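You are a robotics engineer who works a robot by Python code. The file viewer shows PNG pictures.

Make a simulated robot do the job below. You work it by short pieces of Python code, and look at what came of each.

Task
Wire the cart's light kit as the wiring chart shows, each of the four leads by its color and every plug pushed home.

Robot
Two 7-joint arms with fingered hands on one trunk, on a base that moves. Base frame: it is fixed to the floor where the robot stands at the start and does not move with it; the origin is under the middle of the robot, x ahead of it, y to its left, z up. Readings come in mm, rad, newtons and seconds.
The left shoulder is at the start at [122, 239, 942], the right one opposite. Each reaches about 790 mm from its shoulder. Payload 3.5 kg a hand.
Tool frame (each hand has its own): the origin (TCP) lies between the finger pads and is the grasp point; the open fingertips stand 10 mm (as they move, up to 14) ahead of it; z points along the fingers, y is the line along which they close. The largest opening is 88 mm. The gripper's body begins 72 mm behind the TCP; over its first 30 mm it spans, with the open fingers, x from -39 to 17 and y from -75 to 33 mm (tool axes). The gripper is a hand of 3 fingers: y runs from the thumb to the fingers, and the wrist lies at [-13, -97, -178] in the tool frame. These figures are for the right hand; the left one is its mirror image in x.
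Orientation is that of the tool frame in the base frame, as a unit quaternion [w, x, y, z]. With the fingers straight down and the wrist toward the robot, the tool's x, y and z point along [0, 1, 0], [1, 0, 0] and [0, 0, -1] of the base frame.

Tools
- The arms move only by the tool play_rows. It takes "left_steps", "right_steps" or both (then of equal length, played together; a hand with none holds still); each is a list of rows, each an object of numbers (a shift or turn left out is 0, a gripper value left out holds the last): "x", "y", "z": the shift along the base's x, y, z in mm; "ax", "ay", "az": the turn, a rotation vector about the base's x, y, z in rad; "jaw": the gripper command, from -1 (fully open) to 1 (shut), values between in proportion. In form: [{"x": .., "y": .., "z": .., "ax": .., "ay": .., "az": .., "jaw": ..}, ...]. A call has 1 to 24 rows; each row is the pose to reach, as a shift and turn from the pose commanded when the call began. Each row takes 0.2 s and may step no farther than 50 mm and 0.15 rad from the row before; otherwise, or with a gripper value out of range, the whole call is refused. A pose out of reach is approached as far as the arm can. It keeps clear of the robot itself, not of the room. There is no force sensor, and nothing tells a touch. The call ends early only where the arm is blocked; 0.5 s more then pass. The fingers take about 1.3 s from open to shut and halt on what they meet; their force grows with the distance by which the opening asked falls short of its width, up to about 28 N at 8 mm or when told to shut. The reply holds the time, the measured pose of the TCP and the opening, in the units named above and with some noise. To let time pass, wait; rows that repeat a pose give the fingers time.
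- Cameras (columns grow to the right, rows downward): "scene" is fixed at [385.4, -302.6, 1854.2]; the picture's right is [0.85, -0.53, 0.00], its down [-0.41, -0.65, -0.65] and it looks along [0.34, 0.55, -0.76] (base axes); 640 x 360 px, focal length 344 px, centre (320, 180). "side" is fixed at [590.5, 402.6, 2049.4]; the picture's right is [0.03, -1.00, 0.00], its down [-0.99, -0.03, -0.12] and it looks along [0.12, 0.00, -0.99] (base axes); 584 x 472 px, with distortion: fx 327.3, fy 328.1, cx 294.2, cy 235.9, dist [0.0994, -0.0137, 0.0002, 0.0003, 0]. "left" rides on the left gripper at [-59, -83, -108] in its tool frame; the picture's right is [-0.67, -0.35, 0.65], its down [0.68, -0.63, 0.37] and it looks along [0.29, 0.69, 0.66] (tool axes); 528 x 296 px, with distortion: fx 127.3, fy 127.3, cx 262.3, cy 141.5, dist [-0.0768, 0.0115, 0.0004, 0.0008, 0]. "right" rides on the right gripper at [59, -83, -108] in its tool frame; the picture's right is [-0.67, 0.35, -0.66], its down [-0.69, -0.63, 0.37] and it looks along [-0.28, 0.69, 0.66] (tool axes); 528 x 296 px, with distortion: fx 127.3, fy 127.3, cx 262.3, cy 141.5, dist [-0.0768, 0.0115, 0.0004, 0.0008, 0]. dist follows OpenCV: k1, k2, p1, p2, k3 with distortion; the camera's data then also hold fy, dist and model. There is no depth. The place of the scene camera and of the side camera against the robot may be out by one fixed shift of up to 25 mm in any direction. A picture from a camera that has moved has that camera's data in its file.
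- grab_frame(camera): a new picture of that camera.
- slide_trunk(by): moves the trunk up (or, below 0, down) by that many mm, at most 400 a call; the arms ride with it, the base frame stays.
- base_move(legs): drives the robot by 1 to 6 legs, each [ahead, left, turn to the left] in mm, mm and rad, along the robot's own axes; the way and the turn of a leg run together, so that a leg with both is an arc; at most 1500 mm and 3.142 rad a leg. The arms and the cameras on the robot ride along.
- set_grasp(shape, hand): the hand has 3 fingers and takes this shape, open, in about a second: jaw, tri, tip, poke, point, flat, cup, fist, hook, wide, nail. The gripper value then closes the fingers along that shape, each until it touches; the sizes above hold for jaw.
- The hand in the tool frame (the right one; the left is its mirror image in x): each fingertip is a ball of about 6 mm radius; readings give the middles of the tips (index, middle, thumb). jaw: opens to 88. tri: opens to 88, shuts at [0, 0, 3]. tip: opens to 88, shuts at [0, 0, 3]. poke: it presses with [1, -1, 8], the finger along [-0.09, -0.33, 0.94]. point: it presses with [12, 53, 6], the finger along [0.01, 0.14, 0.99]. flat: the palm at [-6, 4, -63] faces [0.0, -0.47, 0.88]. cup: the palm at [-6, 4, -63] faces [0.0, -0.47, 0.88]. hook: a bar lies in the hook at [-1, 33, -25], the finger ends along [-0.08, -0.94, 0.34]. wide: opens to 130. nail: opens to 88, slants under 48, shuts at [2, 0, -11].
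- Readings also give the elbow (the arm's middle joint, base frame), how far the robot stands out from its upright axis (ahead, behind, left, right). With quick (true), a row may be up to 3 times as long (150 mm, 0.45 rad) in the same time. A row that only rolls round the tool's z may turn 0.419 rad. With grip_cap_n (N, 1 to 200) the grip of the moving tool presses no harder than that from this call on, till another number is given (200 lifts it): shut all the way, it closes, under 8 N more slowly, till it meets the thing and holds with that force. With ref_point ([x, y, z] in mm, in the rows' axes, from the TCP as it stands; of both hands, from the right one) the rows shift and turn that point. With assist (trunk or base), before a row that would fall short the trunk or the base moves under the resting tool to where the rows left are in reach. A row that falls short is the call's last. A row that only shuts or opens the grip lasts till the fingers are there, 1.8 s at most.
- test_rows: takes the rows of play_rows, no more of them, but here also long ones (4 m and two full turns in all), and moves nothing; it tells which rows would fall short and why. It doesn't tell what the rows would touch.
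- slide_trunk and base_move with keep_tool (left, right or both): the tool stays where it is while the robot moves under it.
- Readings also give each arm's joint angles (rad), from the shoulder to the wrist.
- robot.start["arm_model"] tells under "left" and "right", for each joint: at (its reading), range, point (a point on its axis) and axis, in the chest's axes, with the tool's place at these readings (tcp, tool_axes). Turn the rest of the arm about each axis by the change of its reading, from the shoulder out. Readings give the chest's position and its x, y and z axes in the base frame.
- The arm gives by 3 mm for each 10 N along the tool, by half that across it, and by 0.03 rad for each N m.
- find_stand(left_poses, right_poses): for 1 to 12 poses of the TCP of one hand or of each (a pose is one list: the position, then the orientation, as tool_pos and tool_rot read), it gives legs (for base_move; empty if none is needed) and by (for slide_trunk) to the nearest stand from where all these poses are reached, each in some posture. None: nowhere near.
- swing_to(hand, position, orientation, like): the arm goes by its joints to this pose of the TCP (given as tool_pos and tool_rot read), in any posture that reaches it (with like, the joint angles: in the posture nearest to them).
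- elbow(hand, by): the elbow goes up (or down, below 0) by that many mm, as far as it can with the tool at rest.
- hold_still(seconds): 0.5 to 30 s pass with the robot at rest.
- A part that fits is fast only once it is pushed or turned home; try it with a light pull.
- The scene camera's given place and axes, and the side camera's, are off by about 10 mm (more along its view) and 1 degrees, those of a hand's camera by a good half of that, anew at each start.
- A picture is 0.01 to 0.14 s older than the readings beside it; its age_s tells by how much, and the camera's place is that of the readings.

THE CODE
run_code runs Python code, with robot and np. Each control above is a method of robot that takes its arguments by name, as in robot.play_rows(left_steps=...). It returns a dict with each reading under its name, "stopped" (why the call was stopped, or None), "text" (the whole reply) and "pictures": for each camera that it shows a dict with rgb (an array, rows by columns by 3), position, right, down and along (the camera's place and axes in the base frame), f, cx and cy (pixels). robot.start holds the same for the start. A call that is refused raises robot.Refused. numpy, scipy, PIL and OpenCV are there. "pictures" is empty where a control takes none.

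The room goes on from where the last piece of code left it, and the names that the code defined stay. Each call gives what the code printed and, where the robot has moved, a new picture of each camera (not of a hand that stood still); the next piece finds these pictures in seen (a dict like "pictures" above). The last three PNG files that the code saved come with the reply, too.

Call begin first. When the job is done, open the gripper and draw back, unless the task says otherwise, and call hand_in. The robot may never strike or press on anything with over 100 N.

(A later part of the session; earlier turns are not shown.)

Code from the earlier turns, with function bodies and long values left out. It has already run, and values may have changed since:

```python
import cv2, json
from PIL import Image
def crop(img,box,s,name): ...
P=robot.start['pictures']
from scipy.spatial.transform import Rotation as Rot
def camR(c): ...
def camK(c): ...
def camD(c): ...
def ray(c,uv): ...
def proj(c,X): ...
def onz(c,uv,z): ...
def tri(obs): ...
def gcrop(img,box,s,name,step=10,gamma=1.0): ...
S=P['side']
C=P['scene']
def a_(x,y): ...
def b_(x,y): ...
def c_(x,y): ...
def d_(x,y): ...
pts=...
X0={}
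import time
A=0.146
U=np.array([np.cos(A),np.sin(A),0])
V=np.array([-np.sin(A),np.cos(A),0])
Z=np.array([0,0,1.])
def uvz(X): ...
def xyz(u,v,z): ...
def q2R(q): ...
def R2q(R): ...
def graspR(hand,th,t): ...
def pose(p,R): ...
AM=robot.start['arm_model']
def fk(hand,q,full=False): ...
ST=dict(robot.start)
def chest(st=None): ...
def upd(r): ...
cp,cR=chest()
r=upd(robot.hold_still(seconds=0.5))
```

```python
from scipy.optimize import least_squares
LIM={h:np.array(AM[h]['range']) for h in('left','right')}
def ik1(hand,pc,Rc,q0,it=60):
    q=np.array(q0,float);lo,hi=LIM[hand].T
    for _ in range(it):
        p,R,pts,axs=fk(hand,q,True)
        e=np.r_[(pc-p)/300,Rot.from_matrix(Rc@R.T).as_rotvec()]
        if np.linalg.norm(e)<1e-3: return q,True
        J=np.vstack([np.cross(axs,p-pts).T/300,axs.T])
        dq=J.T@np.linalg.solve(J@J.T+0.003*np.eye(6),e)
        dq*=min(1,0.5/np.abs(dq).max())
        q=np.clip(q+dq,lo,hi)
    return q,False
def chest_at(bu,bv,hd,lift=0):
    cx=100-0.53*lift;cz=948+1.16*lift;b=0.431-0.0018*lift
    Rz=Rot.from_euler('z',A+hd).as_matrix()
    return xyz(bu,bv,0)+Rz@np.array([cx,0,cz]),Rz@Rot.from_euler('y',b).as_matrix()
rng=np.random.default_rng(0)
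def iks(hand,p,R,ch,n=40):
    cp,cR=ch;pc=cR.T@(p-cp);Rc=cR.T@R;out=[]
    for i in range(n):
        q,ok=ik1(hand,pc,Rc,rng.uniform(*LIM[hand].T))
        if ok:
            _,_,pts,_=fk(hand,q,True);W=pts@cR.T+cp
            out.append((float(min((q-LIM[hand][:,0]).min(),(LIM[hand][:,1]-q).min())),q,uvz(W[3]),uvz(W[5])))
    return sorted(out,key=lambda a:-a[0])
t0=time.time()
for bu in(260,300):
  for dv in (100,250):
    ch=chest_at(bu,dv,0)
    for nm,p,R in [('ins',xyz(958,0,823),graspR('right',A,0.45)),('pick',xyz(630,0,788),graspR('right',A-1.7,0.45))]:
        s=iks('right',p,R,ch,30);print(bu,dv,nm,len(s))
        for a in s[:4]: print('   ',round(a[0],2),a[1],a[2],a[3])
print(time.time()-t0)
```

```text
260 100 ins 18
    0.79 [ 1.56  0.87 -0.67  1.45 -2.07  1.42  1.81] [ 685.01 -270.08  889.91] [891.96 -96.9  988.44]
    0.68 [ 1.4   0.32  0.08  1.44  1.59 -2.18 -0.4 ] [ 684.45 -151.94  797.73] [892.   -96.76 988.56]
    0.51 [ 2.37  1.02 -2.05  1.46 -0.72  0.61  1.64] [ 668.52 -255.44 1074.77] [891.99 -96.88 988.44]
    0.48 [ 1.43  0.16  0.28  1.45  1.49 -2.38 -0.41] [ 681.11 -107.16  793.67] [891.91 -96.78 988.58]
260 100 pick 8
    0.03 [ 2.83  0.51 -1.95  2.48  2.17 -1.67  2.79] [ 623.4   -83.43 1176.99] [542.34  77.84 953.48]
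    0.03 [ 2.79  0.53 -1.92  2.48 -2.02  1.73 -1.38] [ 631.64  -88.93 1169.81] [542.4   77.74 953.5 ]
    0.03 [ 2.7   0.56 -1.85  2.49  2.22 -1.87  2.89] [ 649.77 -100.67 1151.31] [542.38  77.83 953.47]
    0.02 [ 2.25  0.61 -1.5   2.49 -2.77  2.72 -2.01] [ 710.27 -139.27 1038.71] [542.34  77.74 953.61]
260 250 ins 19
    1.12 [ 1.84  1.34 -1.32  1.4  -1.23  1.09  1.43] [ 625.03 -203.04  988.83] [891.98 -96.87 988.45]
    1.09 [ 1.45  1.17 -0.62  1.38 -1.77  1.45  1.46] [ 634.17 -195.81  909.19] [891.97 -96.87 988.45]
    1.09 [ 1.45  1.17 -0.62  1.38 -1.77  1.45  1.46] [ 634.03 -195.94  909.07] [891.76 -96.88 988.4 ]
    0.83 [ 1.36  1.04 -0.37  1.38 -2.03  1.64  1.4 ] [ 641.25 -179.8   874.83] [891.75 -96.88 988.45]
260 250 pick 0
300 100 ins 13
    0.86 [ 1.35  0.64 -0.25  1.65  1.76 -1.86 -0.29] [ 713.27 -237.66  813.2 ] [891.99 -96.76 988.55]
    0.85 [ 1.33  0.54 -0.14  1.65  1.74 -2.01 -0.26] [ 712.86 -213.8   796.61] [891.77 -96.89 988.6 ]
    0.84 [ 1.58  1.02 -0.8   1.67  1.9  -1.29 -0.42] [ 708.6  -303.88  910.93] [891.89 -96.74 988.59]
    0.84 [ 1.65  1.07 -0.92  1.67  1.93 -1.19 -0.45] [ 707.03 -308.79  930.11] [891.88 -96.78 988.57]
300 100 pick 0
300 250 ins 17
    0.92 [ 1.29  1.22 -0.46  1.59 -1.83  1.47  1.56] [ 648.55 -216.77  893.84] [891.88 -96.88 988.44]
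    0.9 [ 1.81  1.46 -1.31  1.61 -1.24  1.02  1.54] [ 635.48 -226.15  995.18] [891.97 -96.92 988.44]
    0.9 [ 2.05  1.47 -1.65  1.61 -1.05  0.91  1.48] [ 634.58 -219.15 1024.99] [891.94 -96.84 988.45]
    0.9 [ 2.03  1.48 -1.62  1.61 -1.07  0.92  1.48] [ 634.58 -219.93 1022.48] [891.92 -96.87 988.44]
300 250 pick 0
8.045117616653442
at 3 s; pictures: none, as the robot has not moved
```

```python
print('shade',uvz(tri([(S,(513,133)),(C,(532,264))])[0]),'top',uvz(tri([(S,(526,104)),(C,(555,239))])[0]))
def cur(hand): return np.array(ST[hand+'_tool_pos'],float),q2R(ST[hand+'_tool_rot'])
def mkrows(dp,rv,n,jaw=None,ease=False):
    rows=[]
    for i in range(1,n+1):
        s=i/n
        row=dict(zip(['x','y','z','ax','ay','az'],[float(a) for a in np.r_[dp*s,rv*s]]))
        if jaw is not None: row['jaw']=float(jaw)
        rows.append(row)
    return rows
def plan(hand,p,R,step=35,rstep=0.11,frm=None):
    p0,R0=frm or cur(hand);dp=np.array(p,float)-p0;rv=Rot.from_matrix(R@R0.T).as_rotvec()
    n=max(1,int(np.ceil(max(np.linalg.norm(dp)/step,np.linalg.norm(rv)/rstep))))
    return dp,rv,n
def test(hand,p,R):
    dp,rv,n=plan(hand,p,R);r=robot.test_rows(**{hand+'_steps':mkrows(dp,rv,min(n,24))});return r['text']
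def show(hand):
    p,R=cur(hand);print(hand,'uvz',uvz(p),'q',np.array(ST[hand+'_joint angles']),'elb',uvz(ST[hand+'_elbow']),'w',ST[hand+'_grip_width'])
def go(hand,p,R=None,step=35,rstep=0.11,jaw=None,quiet=False,**kw):
    if R is None: R=cur(hand)[1]
    dp,rv,n=plan(hand,p,R,step,rstep);done=0
    while done<n:
        m=min(24,n-done)
        r=upd(robot.play_rows(**{hand+'_steps':mkrows(dp*m/n,rv*m/n,m,jaw)},**kw));done+=m
        if r.get('stopped'): break
    p1,R1=cur(hand);e=np.linalg.norm(p1-p);er=np.linalg.norm(Rot.from_matrix(R@R1.T).as_rotvec())
    if not quiet or e>4: show(hand);print('   err %.1f mm %.3f rad'%(e,er))
    if e>8 or r.get('stopped'): print(r['text']); raise RuntimeError('move fell short')
    return r
def basepos():
    x,y,h=ST['robot x, y, heading'];b=uvz([x,y,0]);return b[0],b[1],h-A
def base_to(bu,bv,**kw):
    x,y,h=ST['robot x, y, heading'];d=xyz(bu,bv,0)[:2]-[x,y];legs=[]
    if abs(A-h)>0.02: legs.append([0.,0.,float(A-h)]);h=A
    legs.append([float(d[0]*np.cos(h)+d[1]*np.sin(h)),float(-d[0]*np.sin(h)+d[1]*np.cos(h)),0.])
    r=upd(robot.base_move(legs=legs,**kw));print('base',np.array(basepos()));return r
r=base_to(60,100);print(r['text'])
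ch=chest()
for hand,sg in(('right',-1),('left',1)):
    p=xyz(650,100+sg*130,1000);R=graspR(hand,A,0.45)
    for a in iks(hand,p,R,ch,30)[:8]: print(hand,round(a[0],2),a[1],a[2],a[3])
```

```text
shade [1000.87 -397.07 1057.42] top [1054.99 -397.64 1121.56]
base [63.52 99.31  0.01]
time: 5.3
left_tool_pos: [335.9, 549.3, 1173.6]
left_tool_rot: [0.0, 0.654, 0.757, 0.0]
left_grip_width: 87.9
left_shape: jaw
left_fingertips: [[-4.7, 48.5, 1.8], [8.9, 49.4, 2.7], [0.2, -50.1, 1.1]]
left_joint angles: [-0.576, 1.768, 1.763, 1.944, 2.625, -2.204, 1.339]
left_elbow: [59.9, 646.1, 1149.6]
right_tool_pos: [447.2, 171.4, 1204.4]
right_tool_rot: [0.0, 0.651, 0.759, -0.001]
right_grip_width: 87.6
right_shape: jaw
right_fingertips: [[4.7, 48.8, 2.1], [-8.5, 50.4, 2.9], [0.3, -49.9, 0.8]]
right_joint angles: [2.765, 0.888, -1.494, 1.754, -1.85, 1.918, -2.32]
right_elbow: [347.6, -141.8, 1336.3]
trunk travel left (down, up): [-148.0, 307.0]
robot x, y, heading: [48.4, 107.5, 0.151]
stands out: [469.0, 254.0, 598.0, 344.0]
chest position: [91.6, 118.8, 1064.1]
chest axes: [[0.9579, 0.1442, -0.2483], [-0.1493, 0.9888, -0.0014], [0.2454, 0.0384, 0.9687]]
right 0.81 [ 1.23  0.7  -0.21  1.7   1.95 -1.98 -0.18] [ 423.26 -259.7   967.99] [ 584.02 -126.82 1165.57]
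right 0.81 [ 1.25  0.78 -0.29  1.7   1.96 -1.88 -0.22] [ 420.25 -274.39  981.35] [ 583.97 -126.78 1165.59]
right 0.81 [ 1.34  0.96 -0.52  1.71  2.01 -1.6  -0.32] [ 410.41 -306.91 1024.32] [ 584.04 -126.81 1165.59]
right 0.79 [ 1.73  1.23 -1.17  1.72 -1.55  1.08  2.  ] [ 386.79 -332.3  1127.48] [ 584.06 -126.95 1165.48]
right 0.79 [ 1.98  1.27 -1.53  1.73 -1.3   0.89  1.96] [ 377.05 -326.02 1171.97] [ 584.06 -126.95 1165.48]
right 0.79 [ 1.93  1.26 -1.46  1.73 -1.35  0.93  1.97] [ 378.83 -328.08 1163.43] [ 583.94 -126.94 1165.63]
right 0.7 [ 2.22  1.25 -1.86  1.73 -1.03  0.74  1.86] [ 368.8  -311.64 1211.09] [ 584.05 -126.94 1165.48]
right 0.21 [ 1.23  0.3   0.17  1.7   2.   -2.65  0.08] [ 432.51 -160.37  923.76] [ 583.99 -126.82 1165.57]
left 0.82 [ 1.35  0.92 -0.51  1.7   1.99 -1.62 -0.3 ] [ 412.56  506.14 1020.54] [ 583.94  326.93 1165.67]
left 0.81 [ 1.47  1.06 -0.75  1.7   2.05 -1.39 -0.39] [ 403.1   525.22 1063.5 ] [ 584.08  326.85 1165.67]
left 0.81 [ 1.46  1.05 -0.73  1.7   2.04 -1.41 -0.38] [ 403.93  524.01 1059.52] [ 583.9   326.8  1165.68]
left 0.8 [ 1.61  1.15 -0.98  1.71 -1.69  1.21  2.  ] [ 394.93  532.84 1100.17] [ 584.13  326.83 1165.74]
left 0.71 [ 1.23  0.57 -0.11  1.69  1.93 -2.15 -0.12] [427.41 434.66 950.27] [ 584.03  326.86 1165.67]
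left 0.41 [ 1.23  0.38  0.07  1.69  1.94 -2.45 -0.02] [430.82 388.5  930.55] [ 584.    326.79 1165.66]
left 0.39 [ 2.2   1.22 -1.84  1.72  2.47 -0.74 -0.88] [ 370.87  514.42 1209.52] [ 584.    326.82 1165.66]
left 0.36 [ 2.23  1.22 -1.88  1.72  2.5  -0.72 -0.9 ] [ 369.9   512.1  1214.18] [ 584.07  326.83 1165.68]
at 5 s; pictures: scene, right, left, side
```

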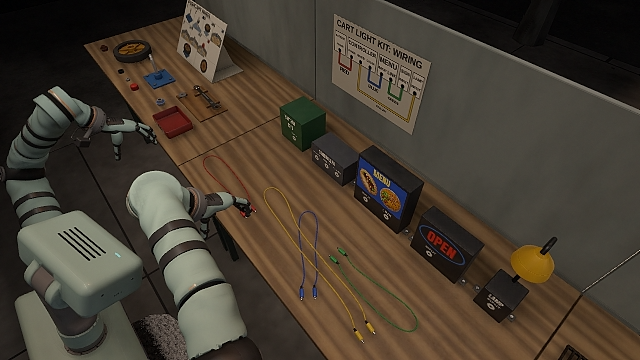

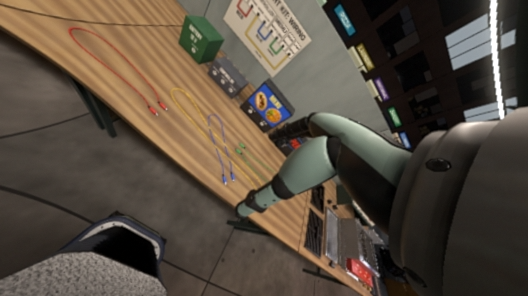

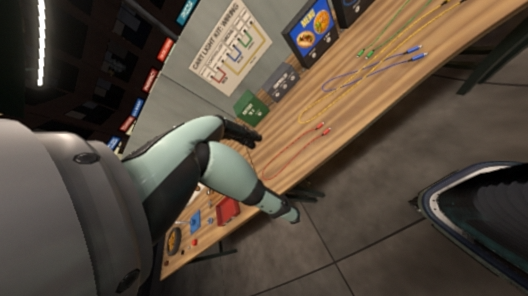

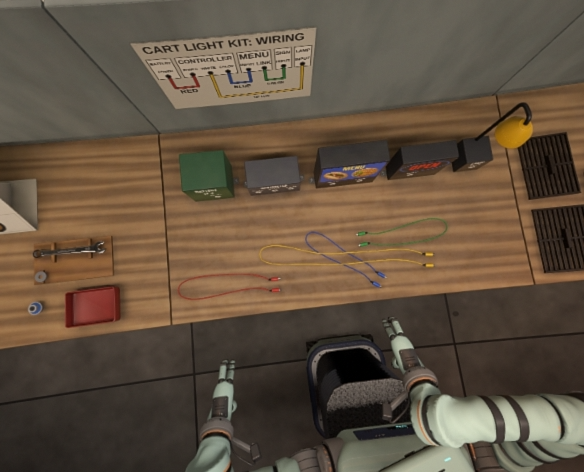

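```python
for nm,hand,p,th,bu,bv in [('red','right',xyz(620,391,788),-1.7,150,500),('ye','right',xyz(650,-200,788),-1.75,170,-50),('bl','right',xyz(590,0,788),-2.25,130,120),('gr','left',xyz(750,36,788),1.65,230,-50)]:
    ch=chest_at(bu,bv,0,100)
    s=iks(hand,p,graspR(hand,A+th,0.45),ch,40);print(nm,len(s))
    for a in s[:10]: print('   ',round(a[0],2),a[1],a[2],a[3])
```

```text
red 17
    0.35 [ 2.13  0.52 -2.1   2.01 -2.51  1.69 -1.65] [ 546.69  270.53 1161.15] [532.43 468.72 953.65]
    0.2 [ 2.37  0.32 -2.36  1.99 -2.2   1.28 -1.37] [ 517.28  342.7  1211.25] [532.5  468.81 953.58]
    0.13 [ 0.53 -0.27 -0.37  1.97 -0.06 -2.3   0.92] [326.46 363.27 783.44] [532.48 468.97 953.47]
    0.11 [ 1.47  0.65 -1.41  2.01  2.76  2.62 -2.65] [538.5  184.49 994.5 ] [532.4  468.78 953.54]
    0.09 [ 0.51 -0.31 -0.35  1.97 -0.13 -2.24  0.85] [320.1  373.01 785.49] [532.48 468.95 953.49]
    0.06 [ 0.5  -0.34 -0.33  1.97 -0.18 -2.19  0.8 ] [315.15 380.81 787.55] [532.47 468.96 953.48]
    0.0 [ 0.68  0.04 -0.55  1.98  1.27  2.86  2.2 ] [383.2  287.56 787.94] [532.4  468.9  953.45]
    0.0 [ 0.68  0.04 -0.55  1.98  1.27  2.86  2.2 ] [383.19 287.57 787.94] [532.4  468.9  953.45]
    0.0 [ 0.68  0.04 -0.55  1.98  1.27  2.86  2.2 ] [383.2  287.56 787.94] [532.4  468.9  953.45]
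    0.0 [ 1.35  0.62 -1.27  2.01  1.87 -2.86  2.75] [526.83 181.69 960.41] [532.39 468.85 953.47]
ye 21
    0.44 [ 1.52  0.78 -1.48  2.05  1.68 -2.42  2.55] [ 553.54 -396.76 1021.  ] [ 566.35 -117.82  953.47]
    0.32 [ 0.58 -0.08 -0.35  2.01  1.44  2.48  2.33] [ 372.69 -237.22  778.06] [ 566.39 -117.83  953.46]
    0.28 [ 0.61 -0.02 -0.39  2.01  0.37 -2.58  1.26] [ 382.63 -253.82  779.39] [ 566.35 -117.87  953.45]
    0.26 [ 2.25  0.52 -2.31  2.03  1.59 -1.44  2.48] [ 554.92 -273.48 1194.67] [ 566.39 -117.85  953.46]
    0.22 [ 0.62  0.02 -0.41  2.01  0.47 -2.65  1.35] [ 389.26 -264.27  781.1 ] [ 566.39 -117.89  953.52]
    0.1 [ 1.92  0.72 -1.93  2.05 -2.77  1.92 -1.88] [ 567.74 -352.51 1119.44] [ 566.43 -117.93  953.59]
    0.05 [ 1.28  0.72 -1.21  2.05  2.46  2.78 -2.96] [ 532.96 -403.22  958.15] [ 566.37 -117.91  953.51]
    0.04 [ 2.43  0.31 -2.52  2.02  1.59 -1.09  2.48] [ 529.11 -203.99 1224.98] [ 566.38 -117.85  953.45]
    0.04 [ 1.26  0.72 -1.19  2.04  1.78 -2.82  2.65] [ 530.8  -402.9   952.67] [ 566.35 -117.82  953.48]
    0.04 [ 1.87  0.74 -1.87  2.05 -2.82  1.98 -1.94] [ 567.39 -360.26 1107.89] [ 566.35 -117.93  953.59]
bl 17
    0.53 [ 2.07  0.48 -2.04  1.8  -2.24  1.9  -1.54] [ 530.92 -101.73 1143.9 ] [556.02 112.04 953.63]
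    0.48 [ 2.12  0.46 -2.09  1.8  -2.17  1.82 -1.5 ] [ 527.89  -91.92 1154.06] [556.01 111.98 953.64]
    0.47 [ 2.12  0.46 -2.1   1.8  -2.16  1.81 -1.5 ] [ 527.56  -90.77 1155.01] [556.09 112.08 953.59]
    0.35 [ 2.22  0.38 -2.22  1.79 -1.99  1.63 -1.42] [ 517.61  -64.35 1177.02] [556.1  112.08 953.58]
    0.18 [ 1.83  0.57 -1.76  1.8  -2.69  2.32 -1.83] [ 537.55 -143.2  1084.28] [556.03 112.01 953.66]
    0.07 [ 1.94  0.54 -1.88  1.8   2.13 -2.14  2.93] [ 536.62 -127.84 1110.2 ] [555.93 112.21 953.54]
    0.05 [ 1.78  0.58 -1.69  1.8  -2.81  2.43 -1.92] [ 537.04 -150.09 1069.58] [555.99 112.05 953.58]
    0.0 [ 1.76  0.58 -1.67  1.8  -2.86  2.47 -1.96] [ 536.67 -152.38 1064.19] [556.01 112.06 953.58]
    0.0 [ 1.75  0.58 -1.67  1.8  -2.86  2.47 -1.97] [ 536.63 -152.6  1063.59] [556.05 112.07 953.56]
    0.0 [ 1.75  0.58 -1.67  1.8  -2.86  2.47 -1.97] [ 536.63 -152.59 1063.62] [556.05 112.07 953.56]
gr 23
    0.7 [ 1.78  0.6  -1.71  1.81  1.58 -2.02  2.31] [ 636.21  222.68 1074.06] [658.55 -37.25 953.75]
    0.4 [ 2.11  0.48 -2.09  1.8  -2.46  1.58 -1.79] [ 628.57  166.98 1153.28] [658.69 -37.41 953.66]
    0.36 [ 0.77 -0.04 -0.45  1.78  0.4  -2.48  1.28] [482.75 133.34 803.78] [658.64 -37.31 953.68]
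    0.33 [ 0.76 -0.07 -0.43  1.78  0.34 -2.44  1.23] [477.55 126.39 802.23] [658.64 -37.31 953.68]
    0.3 [ 1.33  0.54 -1.19  1.81  1.51 -2.56  2.29] [607.79 245.52 950.84] [658.51 -37.24 953.75]
    0.19 [ 0.7  -0.21 -0.33  1.78  1.57  2.26  2.48] [453.4   92.13 799.67] [658.52 -37.23 953.71]
    0.18 [ 0.87  0.12 -0.6   1.79  0.8  -2.69  1.65] [514.85 172.73 820.49] [658.56 -37.26 953.84]
    0.14 [ 1.91  0.57 -1.86  1.81 -2.73  1.85 -2.02] [ 636.35  204.92 1106.34] [658.7  -37.41 953.67]
    0.1 [ 0.67 -0.3  -0.26  1.78 -0.1  -2.15  0.84] [440.04  71.26 802.03] [658.58 -37.28 953.65]
    0.08 [ 1.14  0.42 -0.95  1.8   1.42 -2.78  2.22] [579.42 232.2  893.73] [658.66 -37.35 953.73]
at 5 s; pictures: none, as the robot has not moved
```

```python
QB=[1.55,1.1,-0.85,1.75,2.0,-1.35,-0.4]
for hand,v in(('right',-80),('left',330)):
    try:
        r=upd(robot.swing_to(hand=hand,position=[float(a) for a in xyz(600,v,1100)],orientation=R2q(graspR(hand,A,0.45)),like=QB));show(hand)
    except robot.Refused as e: print(hand,'refused',e)
print(ST['text'])
```

```text
right uvz [ 600.39  -79.69 1100.  ] q [ 1.65  1.35 -0.73  1.78  2.4  -1.52 -0.35] elb [ 358.92 -361.56 1132.5 ] w 87.6
left uvz [ 599.24  329.73 1100.3 ] q [ 1.53  1.42 -0.65  1.75  2.47 -1.56 -0.46] elb [ 331.77  583.14 1129.7 ] w 88.0
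time: 14.3
left_tool_pos: [544.9, 413.4, 1100.3]
left_tool_rot: [-0.014, 0.972, 0.073, 0.223]
left_grip_width: 88.0
left_shape: jaw
left_fingertips: [[-4.7, 48.5, 1.8], [8.9, 49.4, 2.7], [0.2, -50.1, 1.1]]
left_joint angles: [1.534, 1.417, -0.654, 1.745, 2.47, -1.557, -0.457]
left_elbow: [243.4, 625.2, 1129.7]
right_tool_pos: [605.8, 8.2, 1099.9]
right_tool_rot: [0.222, -0.071, 0.972, 0.018]
right_grip_width: 87.6
right_shape: jaw
right_fingertips: [[4.7, 48.8, 2.1], [-8.5, 50.4, 2.9], [0.3, -49.9, 0.8]]
right_joint angles: [1.618, 1.34, -0.724, 1.785, 2.384, -1.513, -0.351]
right_elbow: [402.2, -307.2, 1133.9]
trunk travel left (down, up): [-148.0, 307.0]
robot x, y, heading: [48.3, 107.3, 0.151]
stands out: [557.0, 254.0, 551.0, 536.0]
chest position: [92.6, 115.4, 1068.0]
chest axes: [[0.9588, 0.1446, -0.2446], [-0.1492, 0.9888, -0.0001], [0.2419, 0.0366, 0.9696]]
at 14 s; pictures: scene, right, left, side
```

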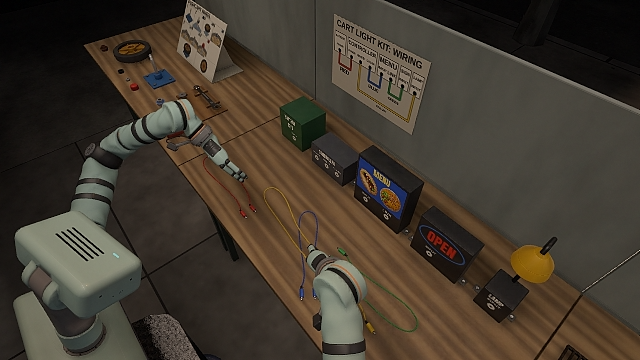

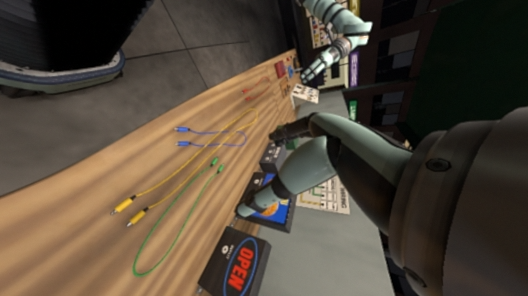

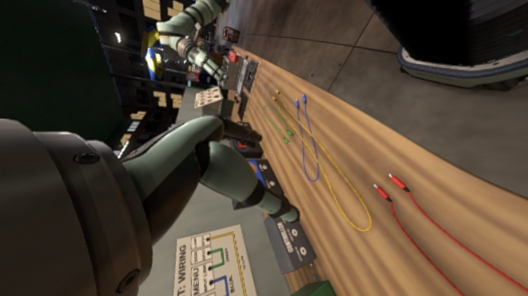

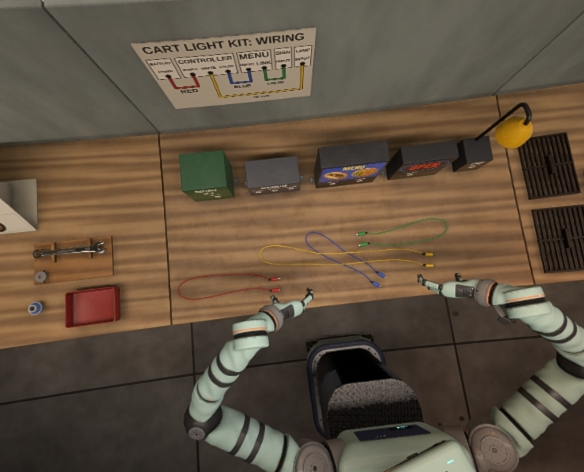

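```python
import pickle
VIEWS=[]
def snap(cams=('left','right'),n=3,tag='',settle=0.5):
    if settle: upd(robot.hold_still(seconds=settle))
    out={}
    for cam in cams:
        fr=[robot.grab_frame(camera=cam)['pictures'][cam] for i in range(n)]
        c=dict(fr[-1]);c['f32']=np.mean([f['rgb'].astype(np.float32) for f in fr],0);c['rgb']=np.clip(c['f32']+.5,0,255).astype(np.uint8)
        c['position']=np.mean([f['position'] for f in fr],0)
        c['cam']=cam;c['tag']=tag;c['st']={k:v for k,v in ST.items() if k not in('text','arm_model')};c['id']=len(VIEWS)
        VIEWS.append(c);out[cam]=c
    return out
def save(img,name): Image.fromarray(img).save(name)
base_to(225,150)
go('right',xyz(860,60,900),graspR('right',A,0.45))
go('left',xyz(860,390,900),graspR('left',A,0.45))
v=snap(tag='s1')
gcrop(v['left']['rgb'],(130,0,528,296),3,'a.png',step=20)
gcrop(v['right']['rgb'],(0,0,398,296),3,'b.png',step=20)
print(ST['text'])
```

```text
base [226.44 150.76   0.01]
right uvz [860.47  61.98 899.5 ] q [ 1.37  0.89 -0.86  1.54  1.84 -1.19 -0.55] elb [ 589.75 -236.62 1017.9 ] w 87.6
   err 2.1 mm 0.005 rad
left uvz [862.   389.94 901.5 ] q [ 1.19  1.11 -0.68  1.48  2.12 -1.3  -0.89] elb [ 534.91  605.02 1020.3 ] w 88.0
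   err 2.5 mm 0.004 rad
time: 21.5
left_tool_pos: [795.9, 511.6, 901.6]
left_tool_rot: [-0.017, 0.972, 0.073, 0.223]
left_grip_width: 88.0
left_shape: jaw
left_fingertips: [[-4.7, 48.5, 1.8], [8.9, 49.4, 2.7], [0.2, -50.1, 1.1]]
left_joint angles: [1.192, 1.115, -0.681, 1.477, 2.119, -1.297, -0.885]
left_elbow: [441.2, 676.4, 1020.3]
right_tool_pos: [842.8, 186.4, 899.5]
right_tool_rot: [0.222, -0.072, 0.972, 0.018]
right_grip_width: 87.6
right_shape: jaw
right_fingertips: [[4.7, 48.8, 2.1], [-8.5, 50.4, 2.9], [0.3, -49.9, 0.8]]
right_joint angles: [1.37, 0.888, -0.86, 1.545, 1.836, -1.187, -0.55]
right_elbow: [618.3, -147.9, 1019.5]
trunk travel left (down, up): [-151.0, 304.0]
robot x, y, heading: [202.0, 182.1, 0.153]
stands out: [655.0, 255.0, 526.0, 462.0]
chest position: [250.1, 189.8, 1067.8]
chest axes: [[0.9584, 0.146, -0.2453], [-0.1507, 0.9886, -0.0005], [0.2424, 0.0374, 0.9694]]
at 22 s; pictures: scene, right, left, side, a.png, b.png
```

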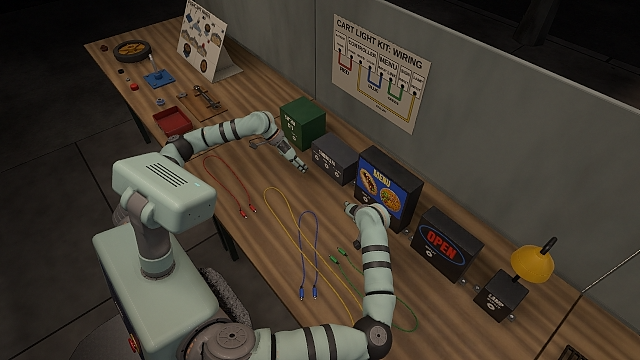

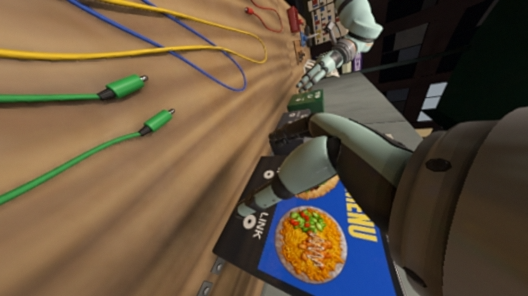

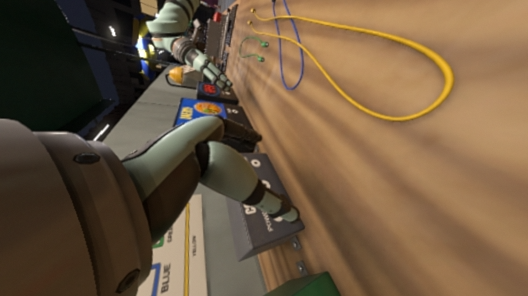

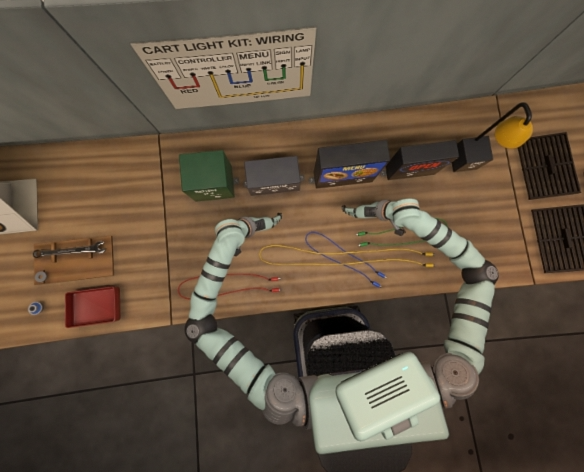

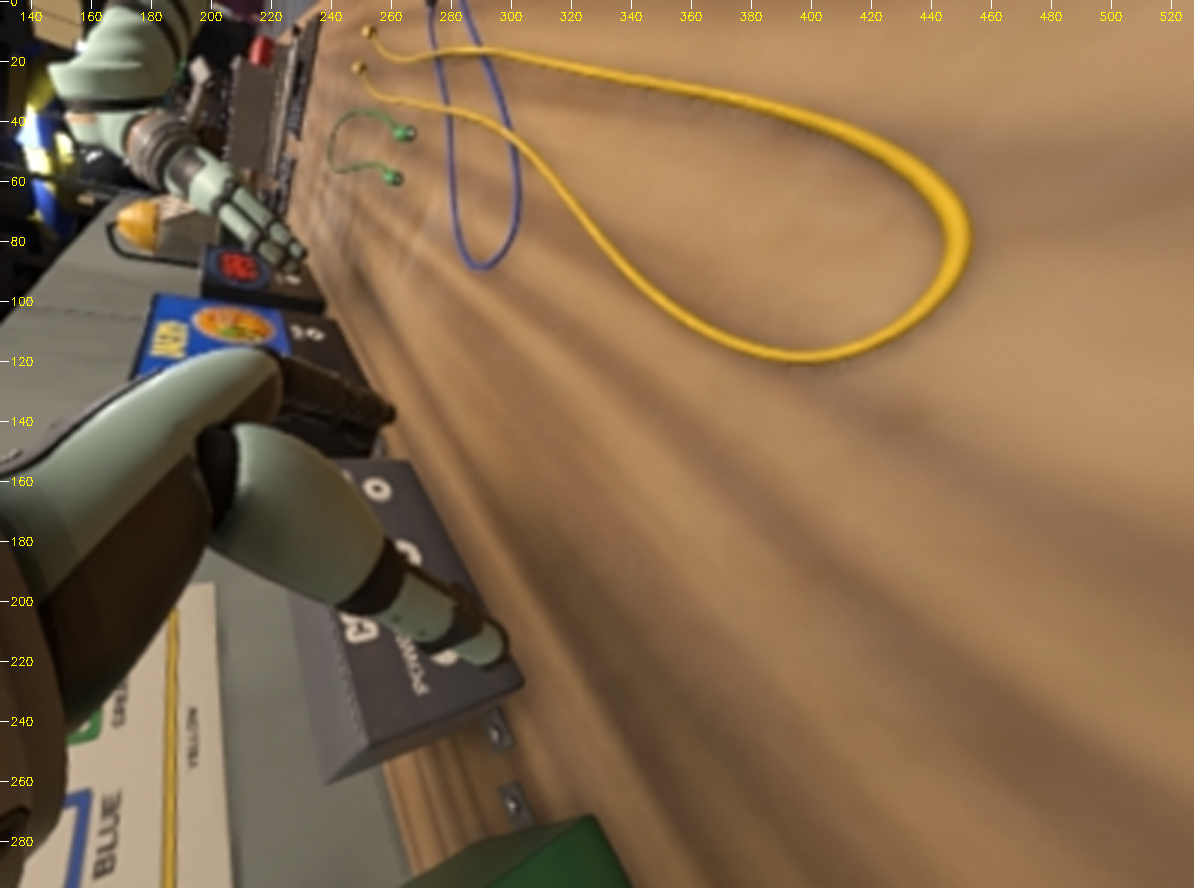

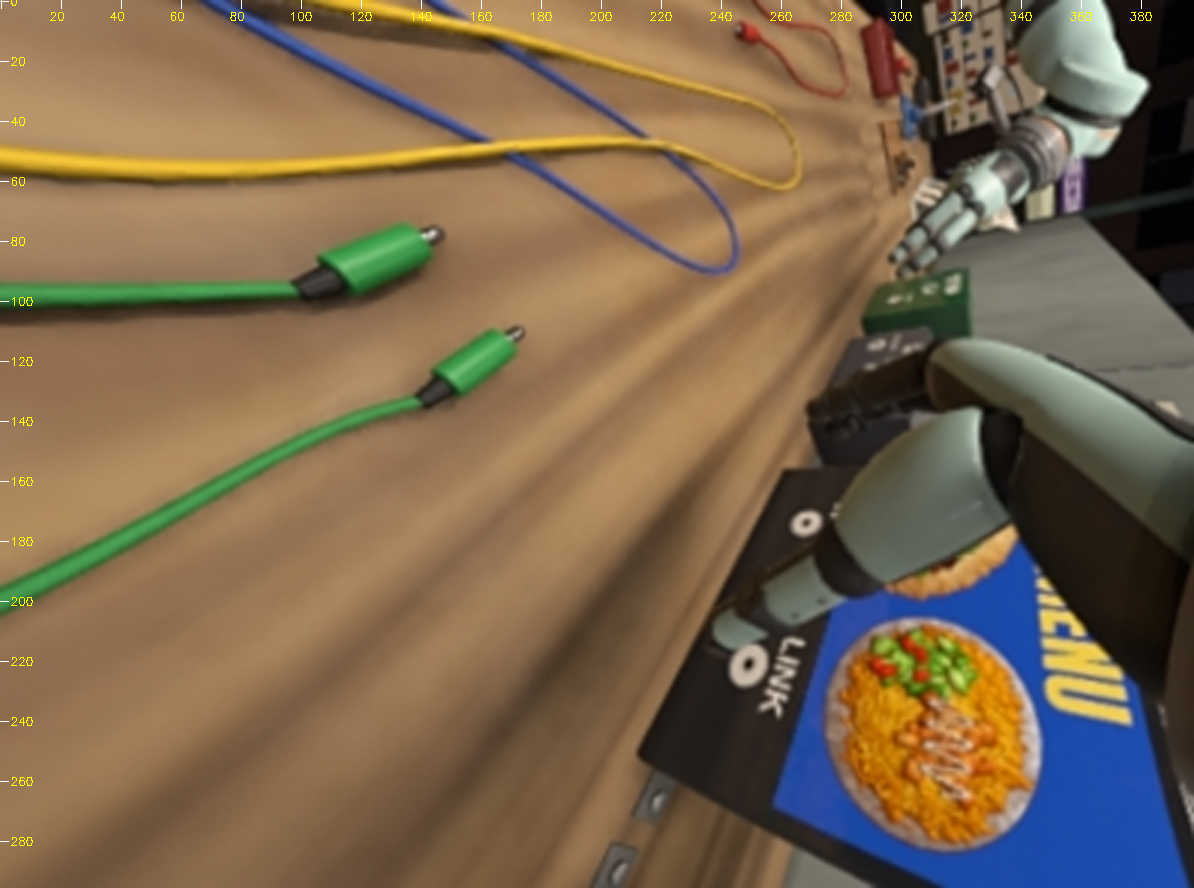

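```python
R0=np.array([[0,1,0],[1,0,0],[0,0,-1.]]).T
def HR(hand,yaw,pitch=0,tilt=0):
    # yaw: inward turn of the fingers; pitch: fingers lifted forward; tilt: as in graspR
    s=1 if hand=='right' else -1
    return Rot.from_euler('z',A+s*yaw).as_matrix()@Rot.from_euler('y',-pitch).as_matrix()@Rot.from_euler('x',-s*tilt).as_matrix()@R0
print(np.abs(HR('right',np.pi/2,0,.45)-graspR('right',A,.45)).max(),np.abs(HR('left',np.pi/2,0,.45)-graspR('left',A,.45)).max())
def vview(c,X,fov_mm,size=600,up=Z,gamma=0.8,ret=False):
    X=np.array(X,float);o=np.array(c['position']);d=X-o;D=np.linalg.norm(d);d/=D
    r=np.cross(d,up);r/=np.linalg.norm(r);dn=np.cross(d,r)
    w,h=(size,size) if np.isscalar(size) else size
    f=w*D/fov_mm
    gx,gy=np.meshgrid(np.arange(w)-(w-1)/2,np.arange(h)-(h-1)/2)
    Y=(gx[...,None]*r+gy[...,None]*dn+f*d)@camR(c).T
    m=projn(c,Y)
    im=cv2.remap(c['rgb'],m[...,0].astype(np.float32),m[...,1].astype(np.float32),cv2.INTER_CUBIC)
    im=np.ascontiguousarray((255*(im/255.)**gamma).astype(np.uint8))
    vc=dict(position=o,right=r,down=dn,along=d,f=f,cx=(w-1)/2,cy=(h-1)/2,rgb=im)
    return vc if ret else im
def projn(c,Y):
    k=camD(c);z=np.maximum(Y[...,2],1e-6);x=Y[...,0]/z;y=Y[...,1]/z;r2=np.minimum(x*x+y*y,50)
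    g=1+k[0]*r2+k[1]*r2**2+k[4]*r2**3
    xd=x*g+2*k[2]*x*y+k[3]*(r2+2*x*x);yd=y*g+k[2]*(r2+2*y*y)+2*k[3]*x*y
    return np.clip(np.stack([c['f']*xd+c['cx'],c.get('fy',c['f'])*yd+c['cy']],-1),-5000,5000)
def pj(c,X): return projn(c,(np.array(X,float)-c['position'])@camR(c).T)
go('left',xyz(800,560,950),HR('left',0.6,0.4,0),quiet=True)
v=snap(('left',),tag='cal')
ims=[vview(v['left'],xyz(976,430,840),420,(900,450))]
go('right',xyz(870,270,880),HR('right',0.3,0.6,0))
v=snap(('right',),tag='cal')
ims.append(vview(v['right'],xyz(976,400,840),420,(900,450)))
save(np.vstack(ims),'a.png')
```

```text
2.220446049250313e-16 2.220446049250313e-16
right uvz [870.41 267.72 880.3 ] q [ 1.19  0.14 -0.77  1.47  0.21 -1.3   1.31] elb [575.45 -47.22 895.9 ] w 87.6
   err 2.3 mm 0.007 rad
at 29 s; pictures: scene, right, left, side, a.png
```

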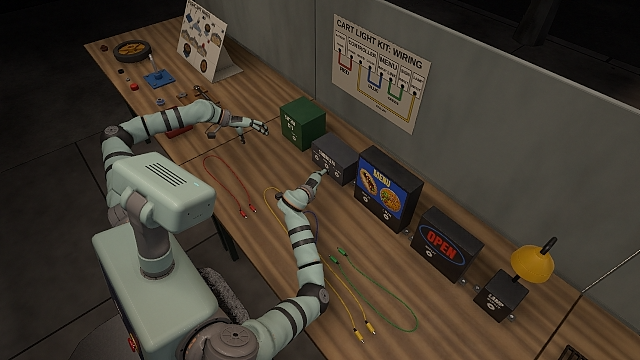

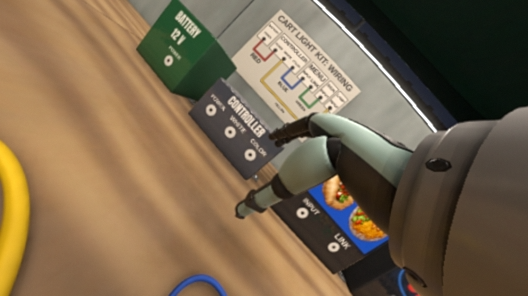

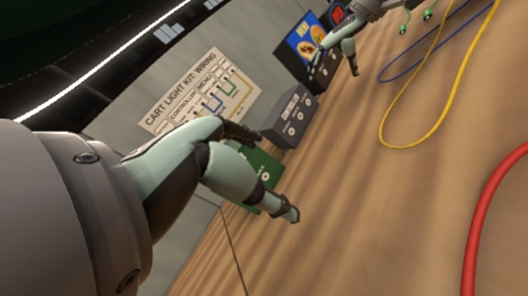

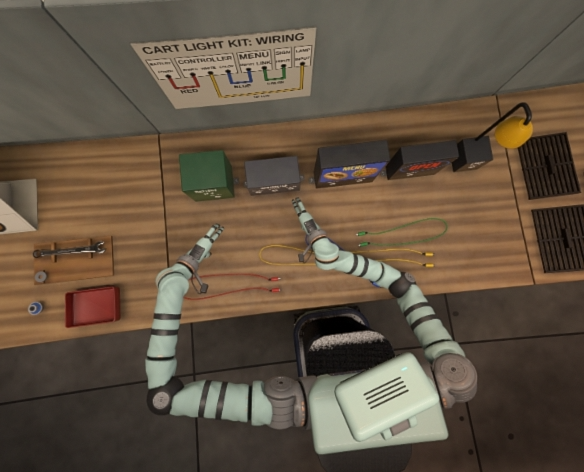

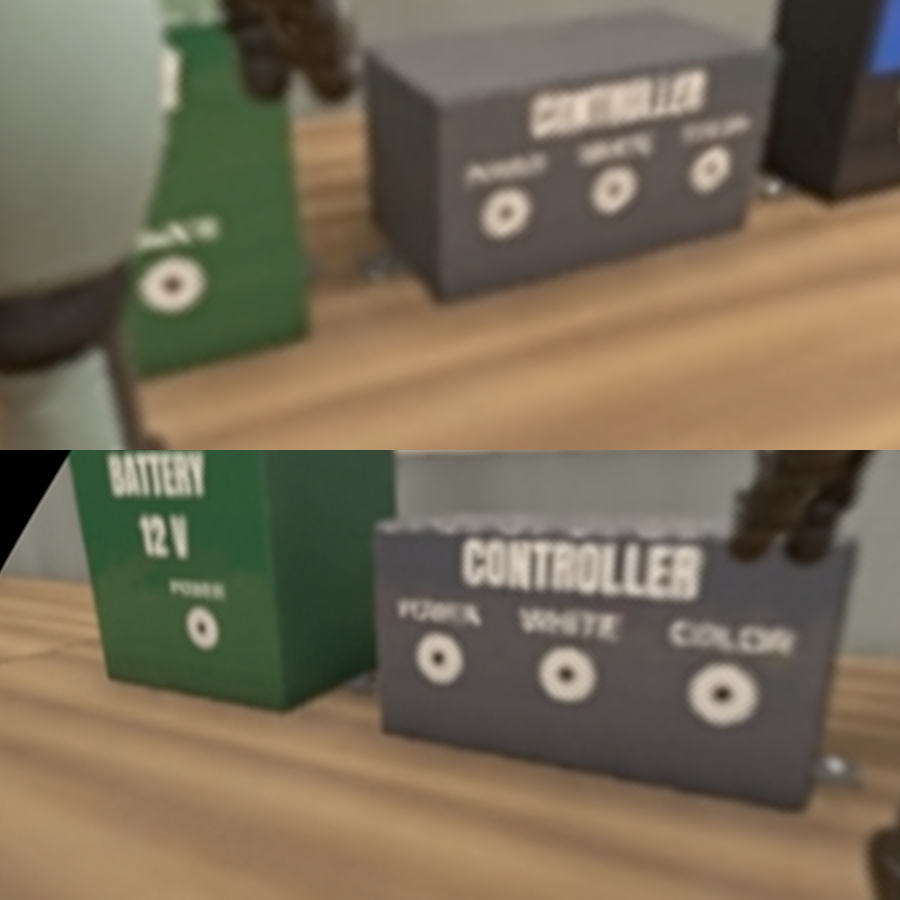

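```python
upd(robot.elbow(hand='right',by=100));show('right')
go('left',xyz(700,600,1020),HR('left',0.8,0.2,0.2),quiet=True)
for (u,v_,z,yaw,pit,tl) in [(890,300,870,0.0,0.2,0),(890,330,865,-0.3,0.1,-0.3),(880,150,880,0.3,0.3,-0.3),(890,50,865,0.0,0.2,0),(860,120,930,1.0,0.3,0),(900,200,850,1.57,0.0,0.45),(900,-60,860,1.2,0.2,0.2),(890,-100,870,0.2,0.2,0),(880,-250,870,0.2,0.2,-0.2),(820,-200,930,0.0,0.5,0.3)]:
    go('right',xyz(u,v_,z),HR('right',yaw,pit,tl));snap(('right',),tag='cal')
    if ST['right_elbow'][2]<930: upd(robot.elbow(hand='right',by=80))
vs=[c for c in VIEWS if c['cam']=='right'][-10:]
save(np.vstack([np.hstack([vs[i]['rgb'],vs[i+1]['rgb']]) for i in range(0,10,2)]),'a.png')
```

```text
right uvz [870.78 267.46 880.3 ] q [ 1.54  0.37 -1.28  1.48  0.46 -1.32  1.84] elb [625.05 -76.95 995.9 ] w 87.6
right uvz [887.95 301.12 867.5 ] q [ 1.72  0.02 -1.12  0.83  0.94 -1.49  1.68] elb [ 606.28   41.44 1030.4 ] w 87.6
   err 3.4 mm 0.007 rad
right uvz [893.31 329.95 866.4 ] q [ 1.8  -0.04 -1.23  0.66  1.08 -1.36  2.02] elb [ 599.23   63.6  1043.4 ] w 87.6
   err 3.6 mm 0.005 rad
right uvz [879.05 151.22 881.6 ] q [ 1.54  0.81 -1.27  1.61  0.95 -0.82  1.48] elb [ 608.39 -197.81 1041.2 ] w 87.6
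   err 2.2 mm 0.003 rad
right uvz [889.68  46.87 864.3 ] q [ 1.61  0.87 -1.36  1.65  1.08 -1.34  1.76] elb [ 608.34 -211.96 1063.  ] w 87.6
   err 3.2 mm 0.006 rad
right uvz [861.72 120.62 928.8 ] q [ 1.64  0.94 -1.26  1.54  1.85 -0.68  0.08] elb [ 601.22 -223.95 1080.9 ] w 87.6
   err 2.2 mm 0.007 rad
right uvz [901.04 201.76 849.1 ] q [ 1.64  0.5  -1.25  1.07  1.84 -0.88 -0.64] elb [ 634.52 -103.31 1037.2 ] w 87.6
   err 2.2 mm 0.014 rad
right uvz [897.25 -63.21 859.4 ] q [ 1.32  1.08 -1.01  1.28  2.25 -0.94 -0.76] elb [ 557.15 -282.36 1027.6 ] w 87.6
   err 4.3 mm 0.006 rad
right uvz [890.56 -98.41 871.2 ] q [ 1.5   1.27 -1.35  1.68  1.17 -0.81  1.12] elb [ 537.3  -308.75 1089.2 ] w 87.6
   err 2.1 mm 0.007 rad
right uvz [ 881.03 -251.85  870.4 ] q [ 1.26  1.46 -1.17  1.35  2.19 -0.62 -0.03] elb [ 479.02 -346.98 1078.4 ] w 87.6
   err 2.2 mm 0.006 rad
right uvz [ 819.03 -198.57  928.5 ] q [ 1.34  1.59 -1.24  2.16  0.68 -1.3   1.75] elb [ 456.61 -358.44 1111.8 ] w 87.6
   err 2.3 mm 0.005 rad
at 56 s; pictures: scene, right, left, side, a.png
```

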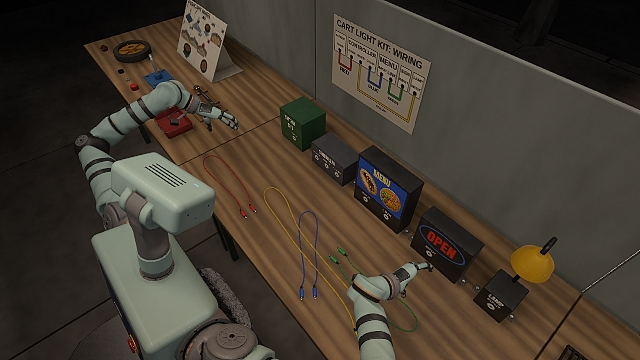

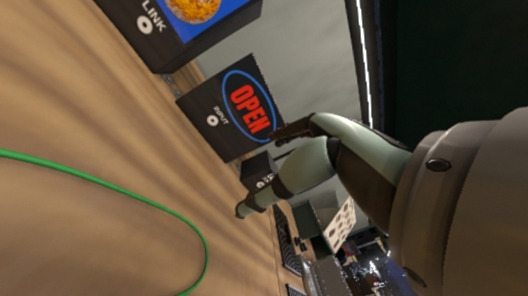

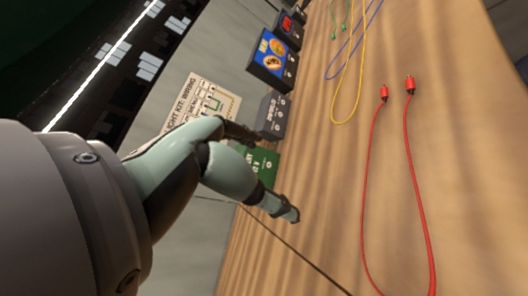

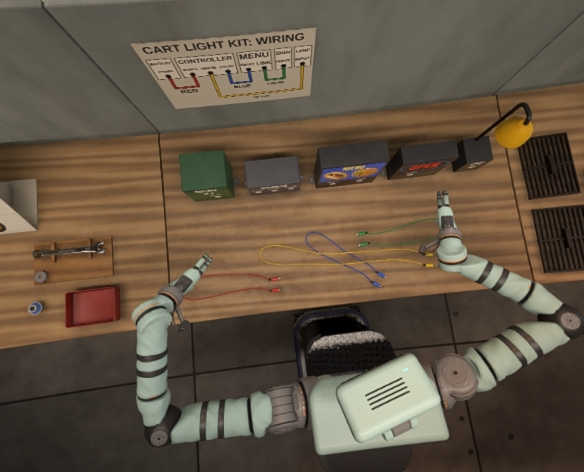

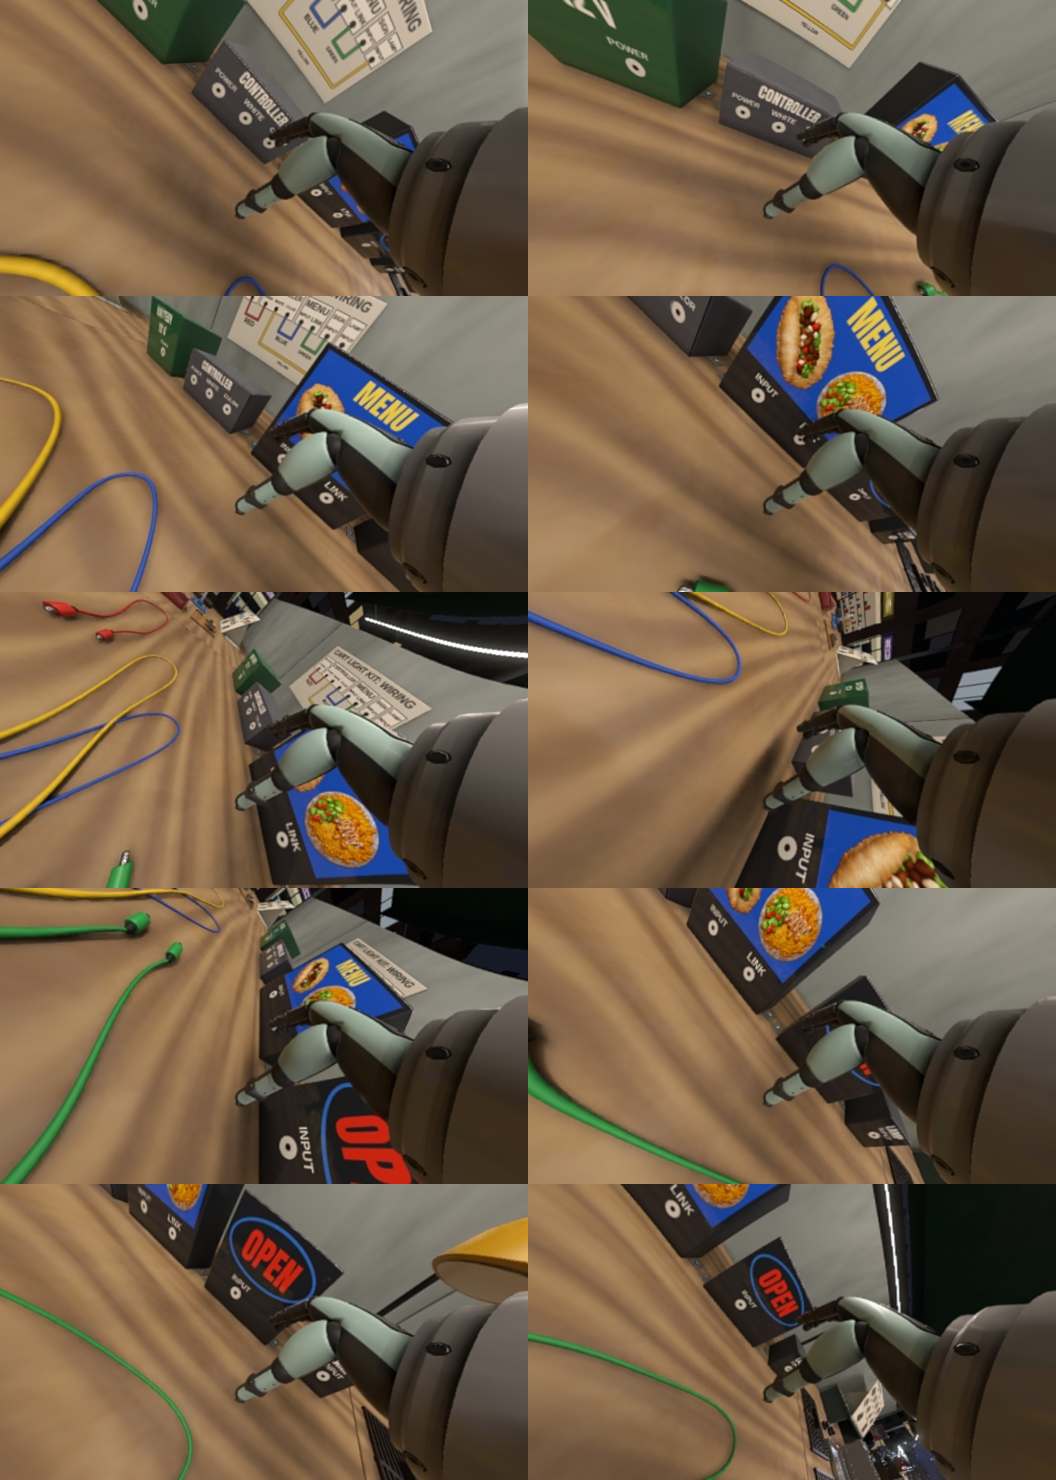

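```python
go('right',xyz(700,-250,1020),HR('right',0.9,0.2,0.2))
for (u,v_,z,yaw,pit,tl) in [(880,620,870,0.2,0.2,-0.2),(890,480,865,0.0,0.2,0),(830,520,930,0.0,0.5,0.3),(900,350,850,1.57,0.0,0.45),(900,500,860,1.2,0.2,0.2),(880,400,900,0.5,0.3,-0.3),(880,200,880,0.3,0.3,-0.2),(890,220,865,-0.2,0.2,0),(860,100,930,1.0,0.3,0),(880,50,870,0.3,0.2,0)]:
    go('left',xyz(u,v_,z),HR('left',yaw,pit,tl));snap(('left',),tag='cal')
    if ST['left_elbow'][2]<950: upd(robot.elbow(hand='left',by=80))
go('left',xyz(750,400,980),HR('left',1.0,0.2,0.2))
vs=[c for c in VIEWS if c['cam']=='left'][-10:]
save(np.vstack([np.hstack([vs[i]['rgb'],vs[i+1]['rgb']]) for i in range(0,10,2)]),'a.png')
```

```text
right uvz [ 700.25 -248.82 1020.3 ] q [ 1.58  2.12 -1.31  1.93  2.71 -0.93 -0.74] elb [ 311.87 -368.09 1177.6 ] w 87.6
   err 1.2 mm 0.009 rad
left uvz [876.76 620.25 869.9 ] q [ 0.86  1.17 -0.25  1.1   1.93 -1.16 -0.04] elb [477.4  638.74 984.2 ] w 88.0
   err 3.2 mm 0.005 rad
left uvz [888.77 479.91 864.8 ] q [ 0.96  1.11 -0.53  1.63  1.14 -1.22  0.98] elb [500.62 620.67 978.1 ] w 88.0
   err 1.2 mm 0.003 rad
left uvz [831.63 520.25 930.9 ] q [ 0.73  1.31 -0.4   2.06  0.73 -1.37  1.31] elb [ 443.88  661.66 1001.3 ] w 88.0
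   err 1.9 mm 0.002 rad
left uvz [901.87 349.71 850.2 ] q [ 1.3   0.96 -0.88  1.26  2.09 -1.15 -1.03] elb [ 569.63  562.72 1006.6 ] w 88.0
   err 1.9 mm 0.006 rad
left uvz [899.97 500.39 860.  ] q [ 1.22  1.08 -0.75  0.92  2.44 -1.34 -1.  ] elb [ 540.63  595.79 1017.2 ] w 88.0
   err 0.4 mm 0.005 rad
left uvz [878.92 399.18 898.9 ] q [ 1.25  1.26 -0.98  1.46  2.18 -0.71 -0.06] elb [ 513.74  625.31 1045.9 ] w 88.0
   err 1.7 mm 0.006 rad
left uvz [881.28 200.73 881.1 ] q [ 1.51  0.89 -1.23  1.67  0.99 -0.9   1.4 ] elb [ 595.16  529.45 1041.3 ] w 88.0
   err 1.8 mm 0.004 rad
left uvz [888.19 221.64 864.2 ] q [ 1.61  0.67 -1.29  1.53  1.13 -1.67  2.02] elb [ 624.18  461.5  1045.7 ] w 88.0
   err 2.6 mm 0.009 rad
left uvz [860.96  98.29 929.9 ] q [ 1.66  0.69 -1.18  1.42  1.64 -0.78  0.3 ] elb [ 624.82  461.01 1063.  ] w 88.0
   err 2.0 mm 0.005 rad
left uvz [880.31  50.47 871.1 ] q [ 1.74  0.36 -1.34  1.24  1.11 -1.22  1.5 ] elb [ 629.92  360.29 1055.6 ] w 88.0
   err 1.2 mm 0.008 rad
left uvz [749.81 400.27 978.5 ] q [ 1.53  1.72 -1.18  2.07  2.08 -0.73 -0.17] elb [ 423.86  665.72 1148.1 ] w 88.0
   err 1.5 mm 0.009 rad
at 89 s; pictures: scene, right, left, side, a.png
```

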